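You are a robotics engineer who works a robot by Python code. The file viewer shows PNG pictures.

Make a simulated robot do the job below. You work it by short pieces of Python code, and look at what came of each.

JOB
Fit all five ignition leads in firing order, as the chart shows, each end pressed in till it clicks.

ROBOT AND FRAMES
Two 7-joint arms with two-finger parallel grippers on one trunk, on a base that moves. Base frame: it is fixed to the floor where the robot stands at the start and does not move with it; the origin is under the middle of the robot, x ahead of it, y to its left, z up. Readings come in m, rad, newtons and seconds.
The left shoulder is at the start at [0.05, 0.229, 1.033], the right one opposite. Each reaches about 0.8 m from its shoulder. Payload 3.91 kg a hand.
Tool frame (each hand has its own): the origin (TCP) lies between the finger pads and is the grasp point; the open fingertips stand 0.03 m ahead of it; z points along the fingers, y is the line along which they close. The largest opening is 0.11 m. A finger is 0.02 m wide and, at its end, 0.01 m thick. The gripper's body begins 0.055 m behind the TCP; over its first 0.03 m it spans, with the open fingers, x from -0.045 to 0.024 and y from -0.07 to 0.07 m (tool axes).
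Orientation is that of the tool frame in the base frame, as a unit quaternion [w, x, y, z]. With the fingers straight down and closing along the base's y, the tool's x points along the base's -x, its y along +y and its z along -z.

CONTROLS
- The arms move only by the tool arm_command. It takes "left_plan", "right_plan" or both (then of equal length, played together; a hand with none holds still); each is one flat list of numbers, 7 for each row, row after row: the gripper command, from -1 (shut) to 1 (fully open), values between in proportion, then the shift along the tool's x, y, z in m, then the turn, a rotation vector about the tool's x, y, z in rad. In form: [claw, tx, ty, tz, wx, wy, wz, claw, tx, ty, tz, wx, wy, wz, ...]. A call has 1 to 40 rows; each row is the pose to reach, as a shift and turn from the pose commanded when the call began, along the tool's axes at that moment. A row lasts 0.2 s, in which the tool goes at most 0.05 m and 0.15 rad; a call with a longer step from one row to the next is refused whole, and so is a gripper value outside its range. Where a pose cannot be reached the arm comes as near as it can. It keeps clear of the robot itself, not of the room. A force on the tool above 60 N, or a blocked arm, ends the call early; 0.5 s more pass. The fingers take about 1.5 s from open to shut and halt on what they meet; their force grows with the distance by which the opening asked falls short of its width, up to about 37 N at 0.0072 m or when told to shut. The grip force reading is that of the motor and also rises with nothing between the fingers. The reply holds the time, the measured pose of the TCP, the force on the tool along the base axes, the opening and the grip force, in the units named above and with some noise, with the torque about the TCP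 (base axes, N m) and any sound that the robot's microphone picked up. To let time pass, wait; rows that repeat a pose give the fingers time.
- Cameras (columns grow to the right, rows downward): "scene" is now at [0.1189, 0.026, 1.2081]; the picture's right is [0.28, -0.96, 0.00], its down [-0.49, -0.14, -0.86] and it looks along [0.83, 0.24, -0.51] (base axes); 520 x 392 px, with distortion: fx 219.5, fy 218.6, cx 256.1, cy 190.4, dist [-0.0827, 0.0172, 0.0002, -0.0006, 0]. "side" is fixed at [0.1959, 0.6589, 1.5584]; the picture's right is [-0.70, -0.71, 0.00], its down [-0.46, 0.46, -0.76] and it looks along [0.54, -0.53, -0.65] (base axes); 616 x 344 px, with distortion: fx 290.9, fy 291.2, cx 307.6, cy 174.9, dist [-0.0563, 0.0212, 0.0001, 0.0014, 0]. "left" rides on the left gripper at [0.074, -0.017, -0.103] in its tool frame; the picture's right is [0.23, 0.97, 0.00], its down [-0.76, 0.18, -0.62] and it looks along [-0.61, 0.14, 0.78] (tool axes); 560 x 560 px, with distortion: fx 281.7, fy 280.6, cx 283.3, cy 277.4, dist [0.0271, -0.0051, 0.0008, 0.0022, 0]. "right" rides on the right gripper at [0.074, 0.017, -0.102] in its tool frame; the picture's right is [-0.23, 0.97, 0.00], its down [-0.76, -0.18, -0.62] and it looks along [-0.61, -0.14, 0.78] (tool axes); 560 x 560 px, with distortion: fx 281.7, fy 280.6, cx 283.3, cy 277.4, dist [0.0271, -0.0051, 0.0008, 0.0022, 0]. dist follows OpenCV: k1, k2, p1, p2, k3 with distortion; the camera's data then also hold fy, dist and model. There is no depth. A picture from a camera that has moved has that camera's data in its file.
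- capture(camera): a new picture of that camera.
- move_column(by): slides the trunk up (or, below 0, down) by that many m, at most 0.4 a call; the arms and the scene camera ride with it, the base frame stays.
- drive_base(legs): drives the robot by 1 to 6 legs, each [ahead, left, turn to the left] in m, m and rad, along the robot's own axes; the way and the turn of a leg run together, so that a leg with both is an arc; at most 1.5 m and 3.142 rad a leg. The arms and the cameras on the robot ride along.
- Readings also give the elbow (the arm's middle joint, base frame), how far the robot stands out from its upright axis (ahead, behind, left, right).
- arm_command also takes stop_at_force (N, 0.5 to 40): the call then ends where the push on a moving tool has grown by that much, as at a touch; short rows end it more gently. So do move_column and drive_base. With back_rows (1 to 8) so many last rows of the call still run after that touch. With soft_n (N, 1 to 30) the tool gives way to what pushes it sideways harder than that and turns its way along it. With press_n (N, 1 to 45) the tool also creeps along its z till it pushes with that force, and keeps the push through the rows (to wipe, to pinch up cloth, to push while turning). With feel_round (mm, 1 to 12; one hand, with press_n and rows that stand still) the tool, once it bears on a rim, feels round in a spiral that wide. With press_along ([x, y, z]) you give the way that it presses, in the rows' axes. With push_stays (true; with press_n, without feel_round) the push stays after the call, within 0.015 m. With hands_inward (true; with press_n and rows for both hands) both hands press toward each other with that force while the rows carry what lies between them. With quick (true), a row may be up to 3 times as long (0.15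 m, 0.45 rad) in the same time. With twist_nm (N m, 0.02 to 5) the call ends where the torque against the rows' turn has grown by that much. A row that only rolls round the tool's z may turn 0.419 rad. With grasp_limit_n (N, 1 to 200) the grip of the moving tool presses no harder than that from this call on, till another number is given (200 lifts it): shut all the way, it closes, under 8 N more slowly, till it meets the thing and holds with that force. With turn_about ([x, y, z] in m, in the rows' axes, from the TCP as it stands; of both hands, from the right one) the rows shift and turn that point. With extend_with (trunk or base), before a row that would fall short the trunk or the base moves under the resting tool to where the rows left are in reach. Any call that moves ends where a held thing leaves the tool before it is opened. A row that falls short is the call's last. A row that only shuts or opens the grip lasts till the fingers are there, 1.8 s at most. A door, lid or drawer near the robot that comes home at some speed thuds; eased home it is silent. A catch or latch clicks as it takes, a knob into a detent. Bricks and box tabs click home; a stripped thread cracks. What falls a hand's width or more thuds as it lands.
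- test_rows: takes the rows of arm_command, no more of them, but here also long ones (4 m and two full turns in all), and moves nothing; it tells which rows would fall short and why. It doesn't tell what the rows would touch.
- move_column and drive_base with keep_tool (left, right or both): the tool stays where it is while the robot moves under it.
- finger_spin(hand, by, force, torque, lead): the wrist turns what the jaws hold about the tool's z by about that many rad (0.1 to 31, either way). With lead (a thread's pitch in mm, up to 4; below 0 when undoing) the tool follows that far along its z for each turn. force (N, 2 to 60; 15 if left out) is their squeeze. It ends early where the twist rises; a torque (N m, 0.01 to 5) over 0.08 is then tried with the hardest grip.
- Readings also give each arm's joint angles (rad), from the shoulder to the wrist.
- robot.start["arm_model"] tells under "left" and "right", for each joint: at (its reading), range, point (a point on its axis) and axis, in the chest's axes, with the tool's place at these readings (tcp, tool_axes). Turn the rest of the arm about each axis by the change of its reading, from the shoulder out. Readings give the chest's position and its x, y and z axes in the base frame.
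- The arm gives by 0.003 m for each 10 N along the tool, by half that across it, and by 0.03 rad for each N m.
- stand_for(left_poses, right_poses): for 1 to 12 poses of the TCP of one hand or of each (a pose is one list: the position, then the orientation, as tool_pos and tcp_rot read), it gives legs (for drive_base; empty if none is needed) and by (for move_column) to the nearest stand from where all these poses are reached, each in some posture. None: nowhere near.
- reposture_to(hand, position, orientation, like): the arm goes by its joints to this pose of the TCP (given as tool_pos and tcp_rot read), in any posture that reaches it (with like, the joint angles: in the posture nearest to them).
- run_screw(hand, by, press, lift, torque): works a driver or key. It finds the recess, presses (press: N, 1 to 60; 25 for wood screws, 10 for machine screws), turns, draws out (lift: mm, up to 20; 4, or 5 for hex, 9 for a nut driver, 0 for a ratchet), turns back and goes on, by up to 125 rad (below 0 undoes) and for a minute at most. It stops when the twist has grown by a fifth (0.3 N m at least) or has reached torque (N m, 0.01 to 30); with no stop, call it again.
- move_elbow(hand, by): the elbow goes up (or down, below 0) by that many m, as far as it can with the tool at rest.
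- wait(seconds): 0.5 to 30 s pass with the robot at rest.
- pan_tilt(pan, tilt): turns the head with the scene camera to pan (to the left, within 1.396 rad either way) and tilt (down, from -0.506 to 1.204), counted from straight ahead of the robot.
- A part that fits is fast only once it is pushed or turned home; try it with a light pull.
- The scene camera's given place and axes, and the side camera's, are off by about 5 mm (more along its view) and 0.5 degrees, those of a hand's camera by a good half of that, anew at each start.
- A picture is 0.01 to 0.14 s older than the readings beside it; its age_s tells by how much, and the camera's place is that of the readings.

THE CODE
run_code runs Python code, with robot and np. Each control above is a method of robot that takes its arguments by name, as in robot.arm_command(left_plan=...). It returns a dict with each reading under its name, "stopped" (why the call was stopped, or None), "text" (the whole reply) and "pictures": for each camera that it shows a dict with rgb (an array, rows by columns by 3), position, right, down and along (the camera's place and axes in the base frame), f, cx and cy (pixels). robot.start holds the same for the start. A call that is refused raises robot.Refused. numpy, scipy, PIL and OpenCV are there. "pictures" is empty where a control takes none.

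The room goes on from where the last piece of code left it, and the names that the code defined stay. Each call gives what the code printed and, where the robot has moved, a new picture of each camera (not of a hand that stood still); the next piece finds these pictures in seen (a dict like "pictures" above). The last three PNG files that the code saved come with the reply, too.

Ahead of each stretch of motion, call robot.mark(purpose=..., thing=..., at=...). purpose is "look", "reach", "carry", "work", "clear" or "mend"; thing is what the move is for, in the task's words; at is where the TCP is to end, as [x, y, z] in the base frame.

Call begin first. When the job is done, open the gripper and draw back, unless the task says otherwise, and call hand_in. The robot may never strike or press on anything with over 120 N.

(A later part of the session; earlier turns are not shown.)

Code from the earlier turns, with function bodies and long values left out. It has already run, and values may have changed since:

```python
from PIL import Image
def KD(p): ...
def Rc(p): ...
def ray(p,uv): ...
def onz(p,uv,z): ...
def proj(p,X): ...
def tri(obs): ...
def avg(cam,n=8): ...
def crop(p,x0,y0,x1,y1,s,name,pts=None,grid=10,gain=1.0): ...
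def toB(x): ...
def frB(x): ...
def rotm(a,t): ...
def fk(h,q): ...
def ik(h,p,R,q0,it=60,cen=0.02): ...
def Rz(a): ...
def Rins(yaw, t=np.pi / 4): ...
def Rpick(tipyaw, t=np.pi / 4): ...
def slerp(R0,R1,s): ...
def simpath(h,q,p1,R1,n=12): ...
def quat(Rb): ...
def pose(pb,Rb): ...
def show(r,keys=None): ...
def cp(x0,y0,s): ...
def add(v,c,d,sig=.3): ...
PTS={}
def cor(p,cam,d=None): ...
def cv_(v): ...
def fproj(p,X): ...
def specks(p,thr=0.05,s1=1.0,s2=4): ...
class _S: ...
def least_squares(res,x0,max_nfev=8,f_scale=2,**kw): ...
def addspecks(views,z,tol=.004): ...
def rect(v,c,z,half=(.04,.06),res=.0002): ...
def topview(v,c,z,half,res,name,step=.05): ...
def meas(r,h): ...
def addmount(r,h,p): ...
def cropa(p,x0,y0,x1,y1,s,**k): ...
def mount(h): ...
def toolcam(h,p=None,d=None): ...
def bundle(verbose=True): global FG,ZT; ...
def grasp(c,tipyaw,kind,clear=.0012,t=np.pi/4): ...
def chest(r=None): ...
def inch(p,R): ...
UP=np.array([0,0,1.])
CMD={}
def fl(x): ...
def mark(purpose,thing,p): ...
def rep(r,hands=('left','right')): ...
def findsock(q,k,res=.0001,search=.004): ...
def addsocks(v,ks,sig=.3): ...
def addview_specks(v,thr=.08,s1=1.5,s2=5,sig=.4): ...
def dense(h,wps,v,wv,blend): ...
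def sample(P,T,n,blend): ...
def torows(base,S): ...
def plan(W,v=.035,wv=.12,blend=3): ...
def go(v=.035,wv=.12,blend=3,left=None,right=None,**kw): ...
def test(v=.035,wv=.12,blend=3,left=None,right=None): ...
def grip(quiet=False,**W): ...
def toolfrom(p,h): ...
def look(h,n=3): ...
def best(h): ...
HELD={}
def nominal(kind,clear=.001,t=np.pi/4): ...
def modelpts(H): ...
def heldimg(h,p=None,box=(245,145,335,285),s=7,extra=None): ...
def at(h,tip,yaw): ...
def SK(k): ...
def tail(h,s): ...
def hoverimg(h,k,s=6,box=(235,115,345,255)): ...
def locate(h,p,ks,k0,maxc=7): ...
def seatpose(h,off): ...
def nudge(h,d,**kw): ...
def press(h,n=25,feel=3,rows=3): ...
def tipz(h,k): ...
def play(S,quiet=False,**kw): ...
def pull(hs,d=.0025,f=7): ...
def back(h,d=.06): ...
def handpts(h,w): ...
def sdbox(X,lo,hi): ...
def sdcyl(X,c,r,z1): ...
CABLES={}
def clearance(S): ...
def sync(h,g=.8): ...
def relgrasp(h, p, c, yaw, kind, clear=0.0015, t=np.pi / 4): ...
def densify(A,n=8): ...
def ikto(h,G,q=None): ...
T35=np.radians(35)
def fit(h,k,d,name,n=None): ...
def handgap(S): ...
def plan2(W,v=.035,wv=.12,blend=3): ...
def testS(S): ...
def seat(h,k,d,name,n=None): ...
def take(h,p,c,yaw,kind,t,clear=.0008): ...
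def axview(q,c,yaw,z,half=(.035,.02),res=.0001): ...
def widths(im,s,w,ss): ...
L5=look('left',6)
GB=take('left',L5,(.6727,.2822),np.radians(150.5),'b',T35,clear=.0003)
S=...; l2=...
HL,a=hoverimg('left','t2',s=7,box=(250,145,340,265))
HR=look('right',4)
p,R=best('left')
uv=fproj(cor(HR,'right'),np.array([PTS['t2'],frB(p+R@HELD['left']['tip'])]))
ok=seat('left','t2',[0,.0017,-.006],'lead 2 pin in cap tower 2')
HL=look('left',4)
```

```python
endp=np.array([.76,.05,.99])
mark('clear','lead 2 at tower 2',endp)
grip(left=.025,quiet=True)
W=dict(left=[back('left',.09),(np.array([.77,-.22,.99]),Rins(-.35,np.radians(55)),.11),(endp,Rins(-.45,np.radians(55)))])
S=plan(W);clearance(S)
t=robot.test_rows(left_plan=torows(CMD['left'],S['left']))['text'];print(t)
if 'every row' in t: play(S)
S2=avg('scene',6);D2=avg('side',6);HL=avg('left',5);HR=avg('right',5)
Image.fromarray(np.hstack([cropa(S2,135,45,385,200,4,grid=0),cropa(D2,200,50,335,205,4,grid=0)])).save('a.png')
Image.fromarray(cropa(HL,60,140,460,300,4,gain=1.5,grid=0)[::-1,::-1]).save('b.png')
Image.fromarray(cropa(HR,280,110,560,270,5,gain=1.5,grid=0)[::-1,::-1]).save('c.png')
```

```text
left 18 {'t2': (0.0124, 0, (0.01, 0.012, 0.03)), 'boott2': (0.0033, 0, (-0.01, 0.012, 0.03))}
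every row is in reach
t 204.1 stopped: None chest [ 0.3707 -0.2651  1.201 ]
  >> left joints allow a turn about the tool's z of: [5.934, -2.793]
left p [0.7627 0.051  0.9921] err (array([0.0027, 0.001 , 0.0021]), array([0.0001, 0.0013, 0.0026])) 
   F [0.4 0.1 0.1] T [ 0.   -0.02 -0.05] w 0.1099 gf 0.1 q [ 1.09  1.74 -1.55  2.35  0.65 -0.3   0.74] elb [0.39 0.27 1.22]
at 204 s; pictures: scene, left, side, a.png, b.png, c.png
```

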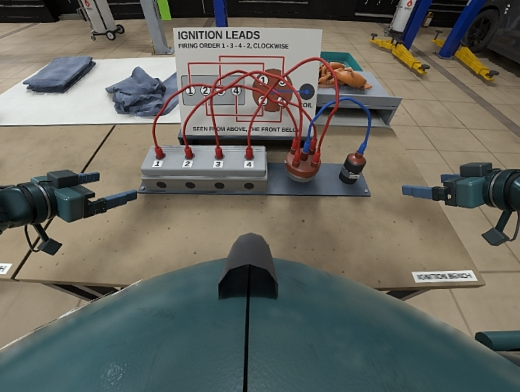

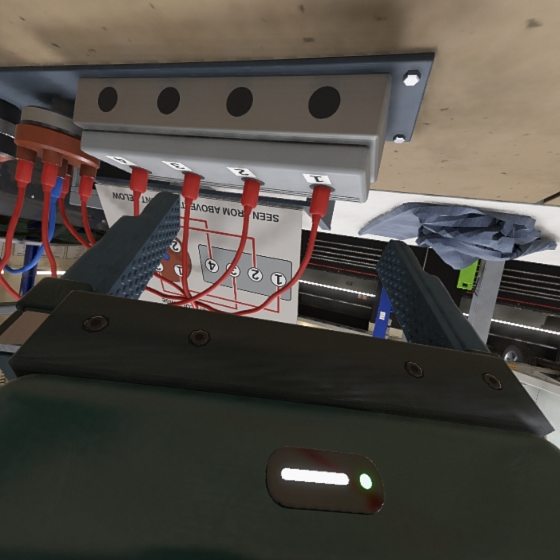

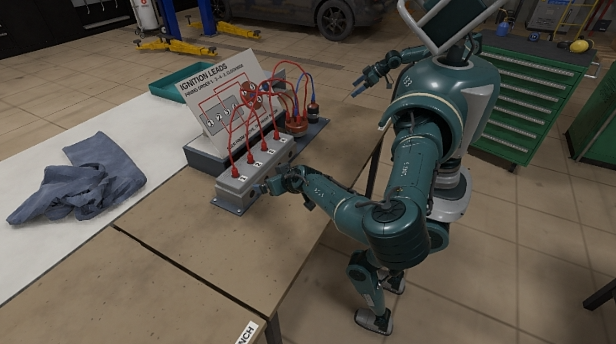

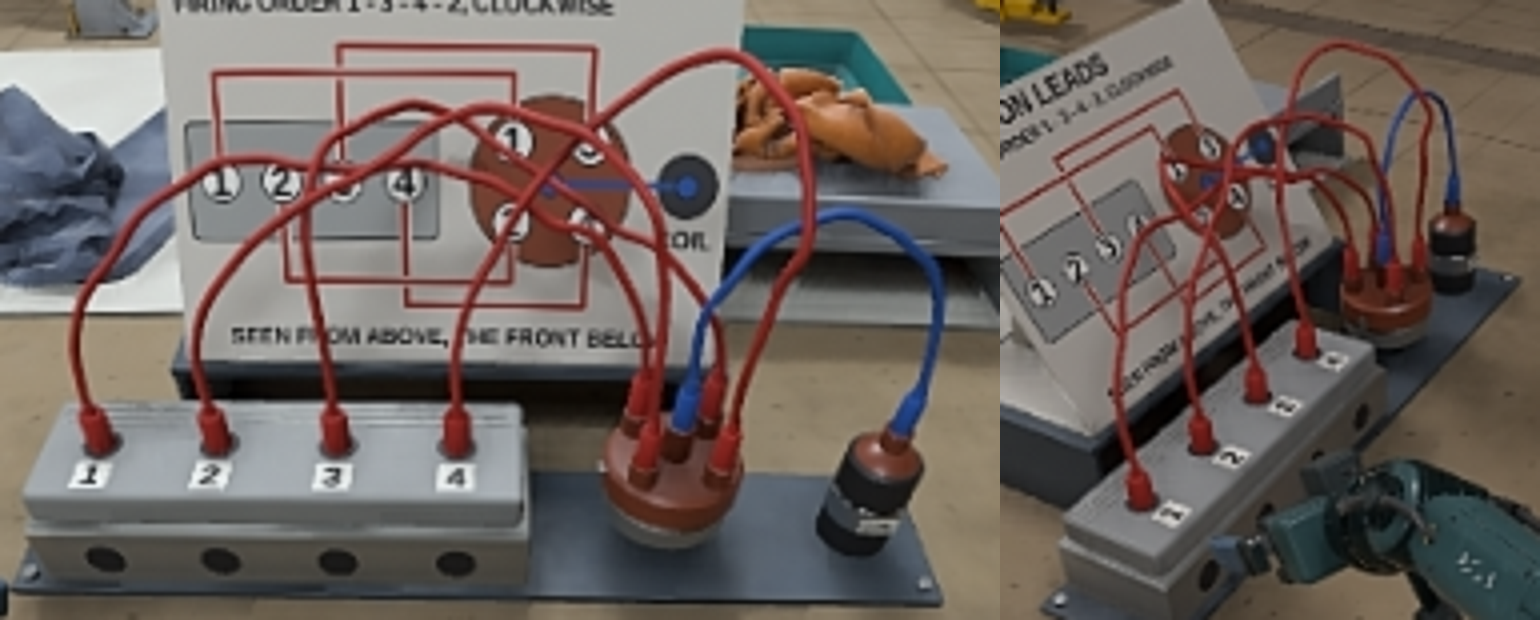

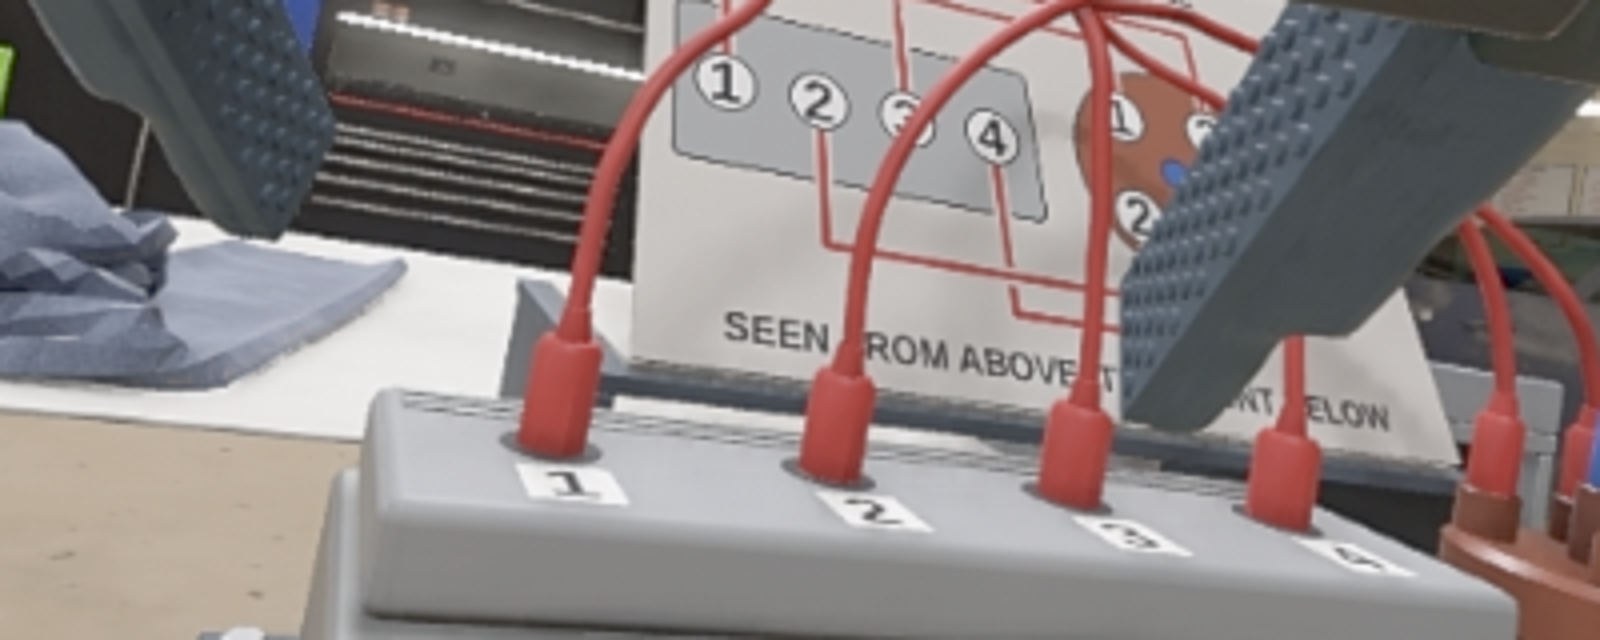

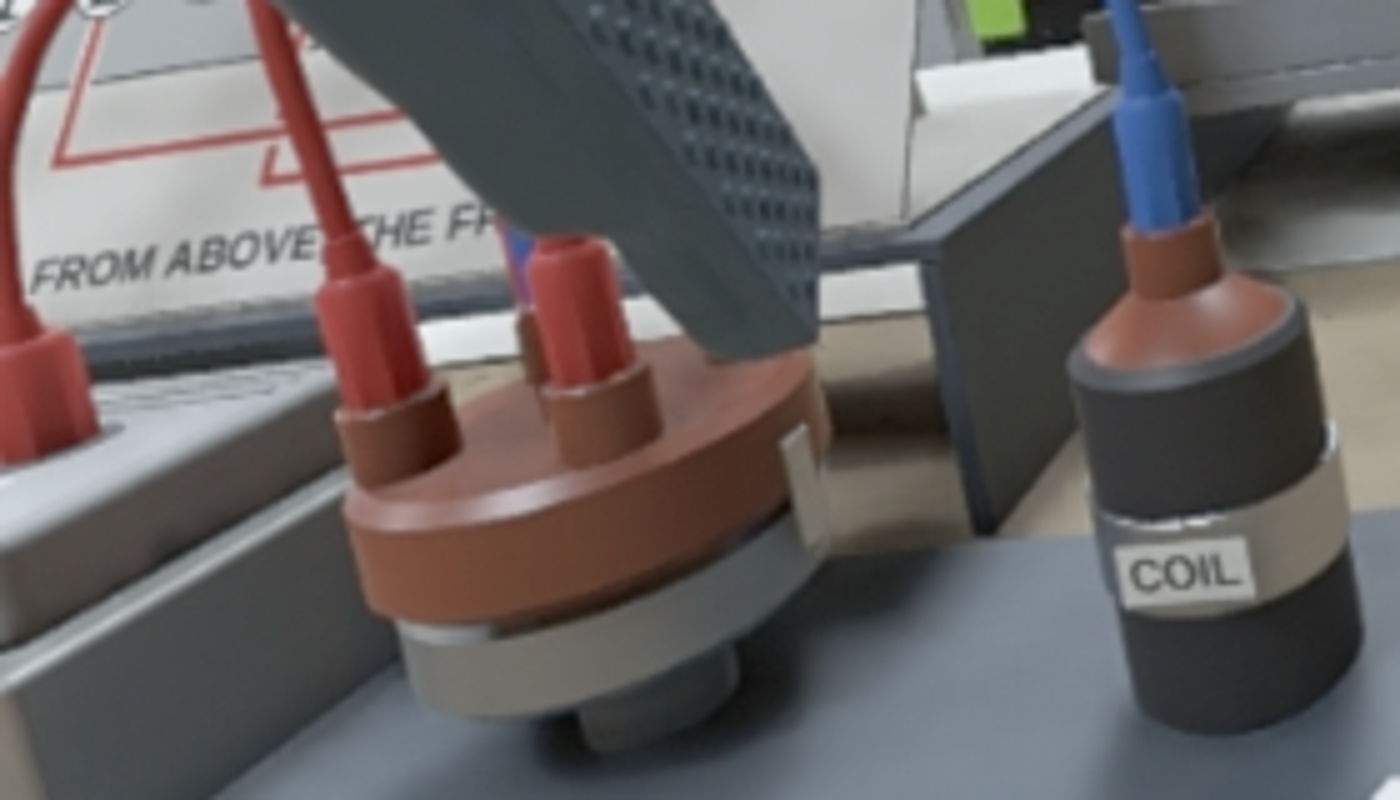

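Request:
hand_in()

```text
Handed in.
```

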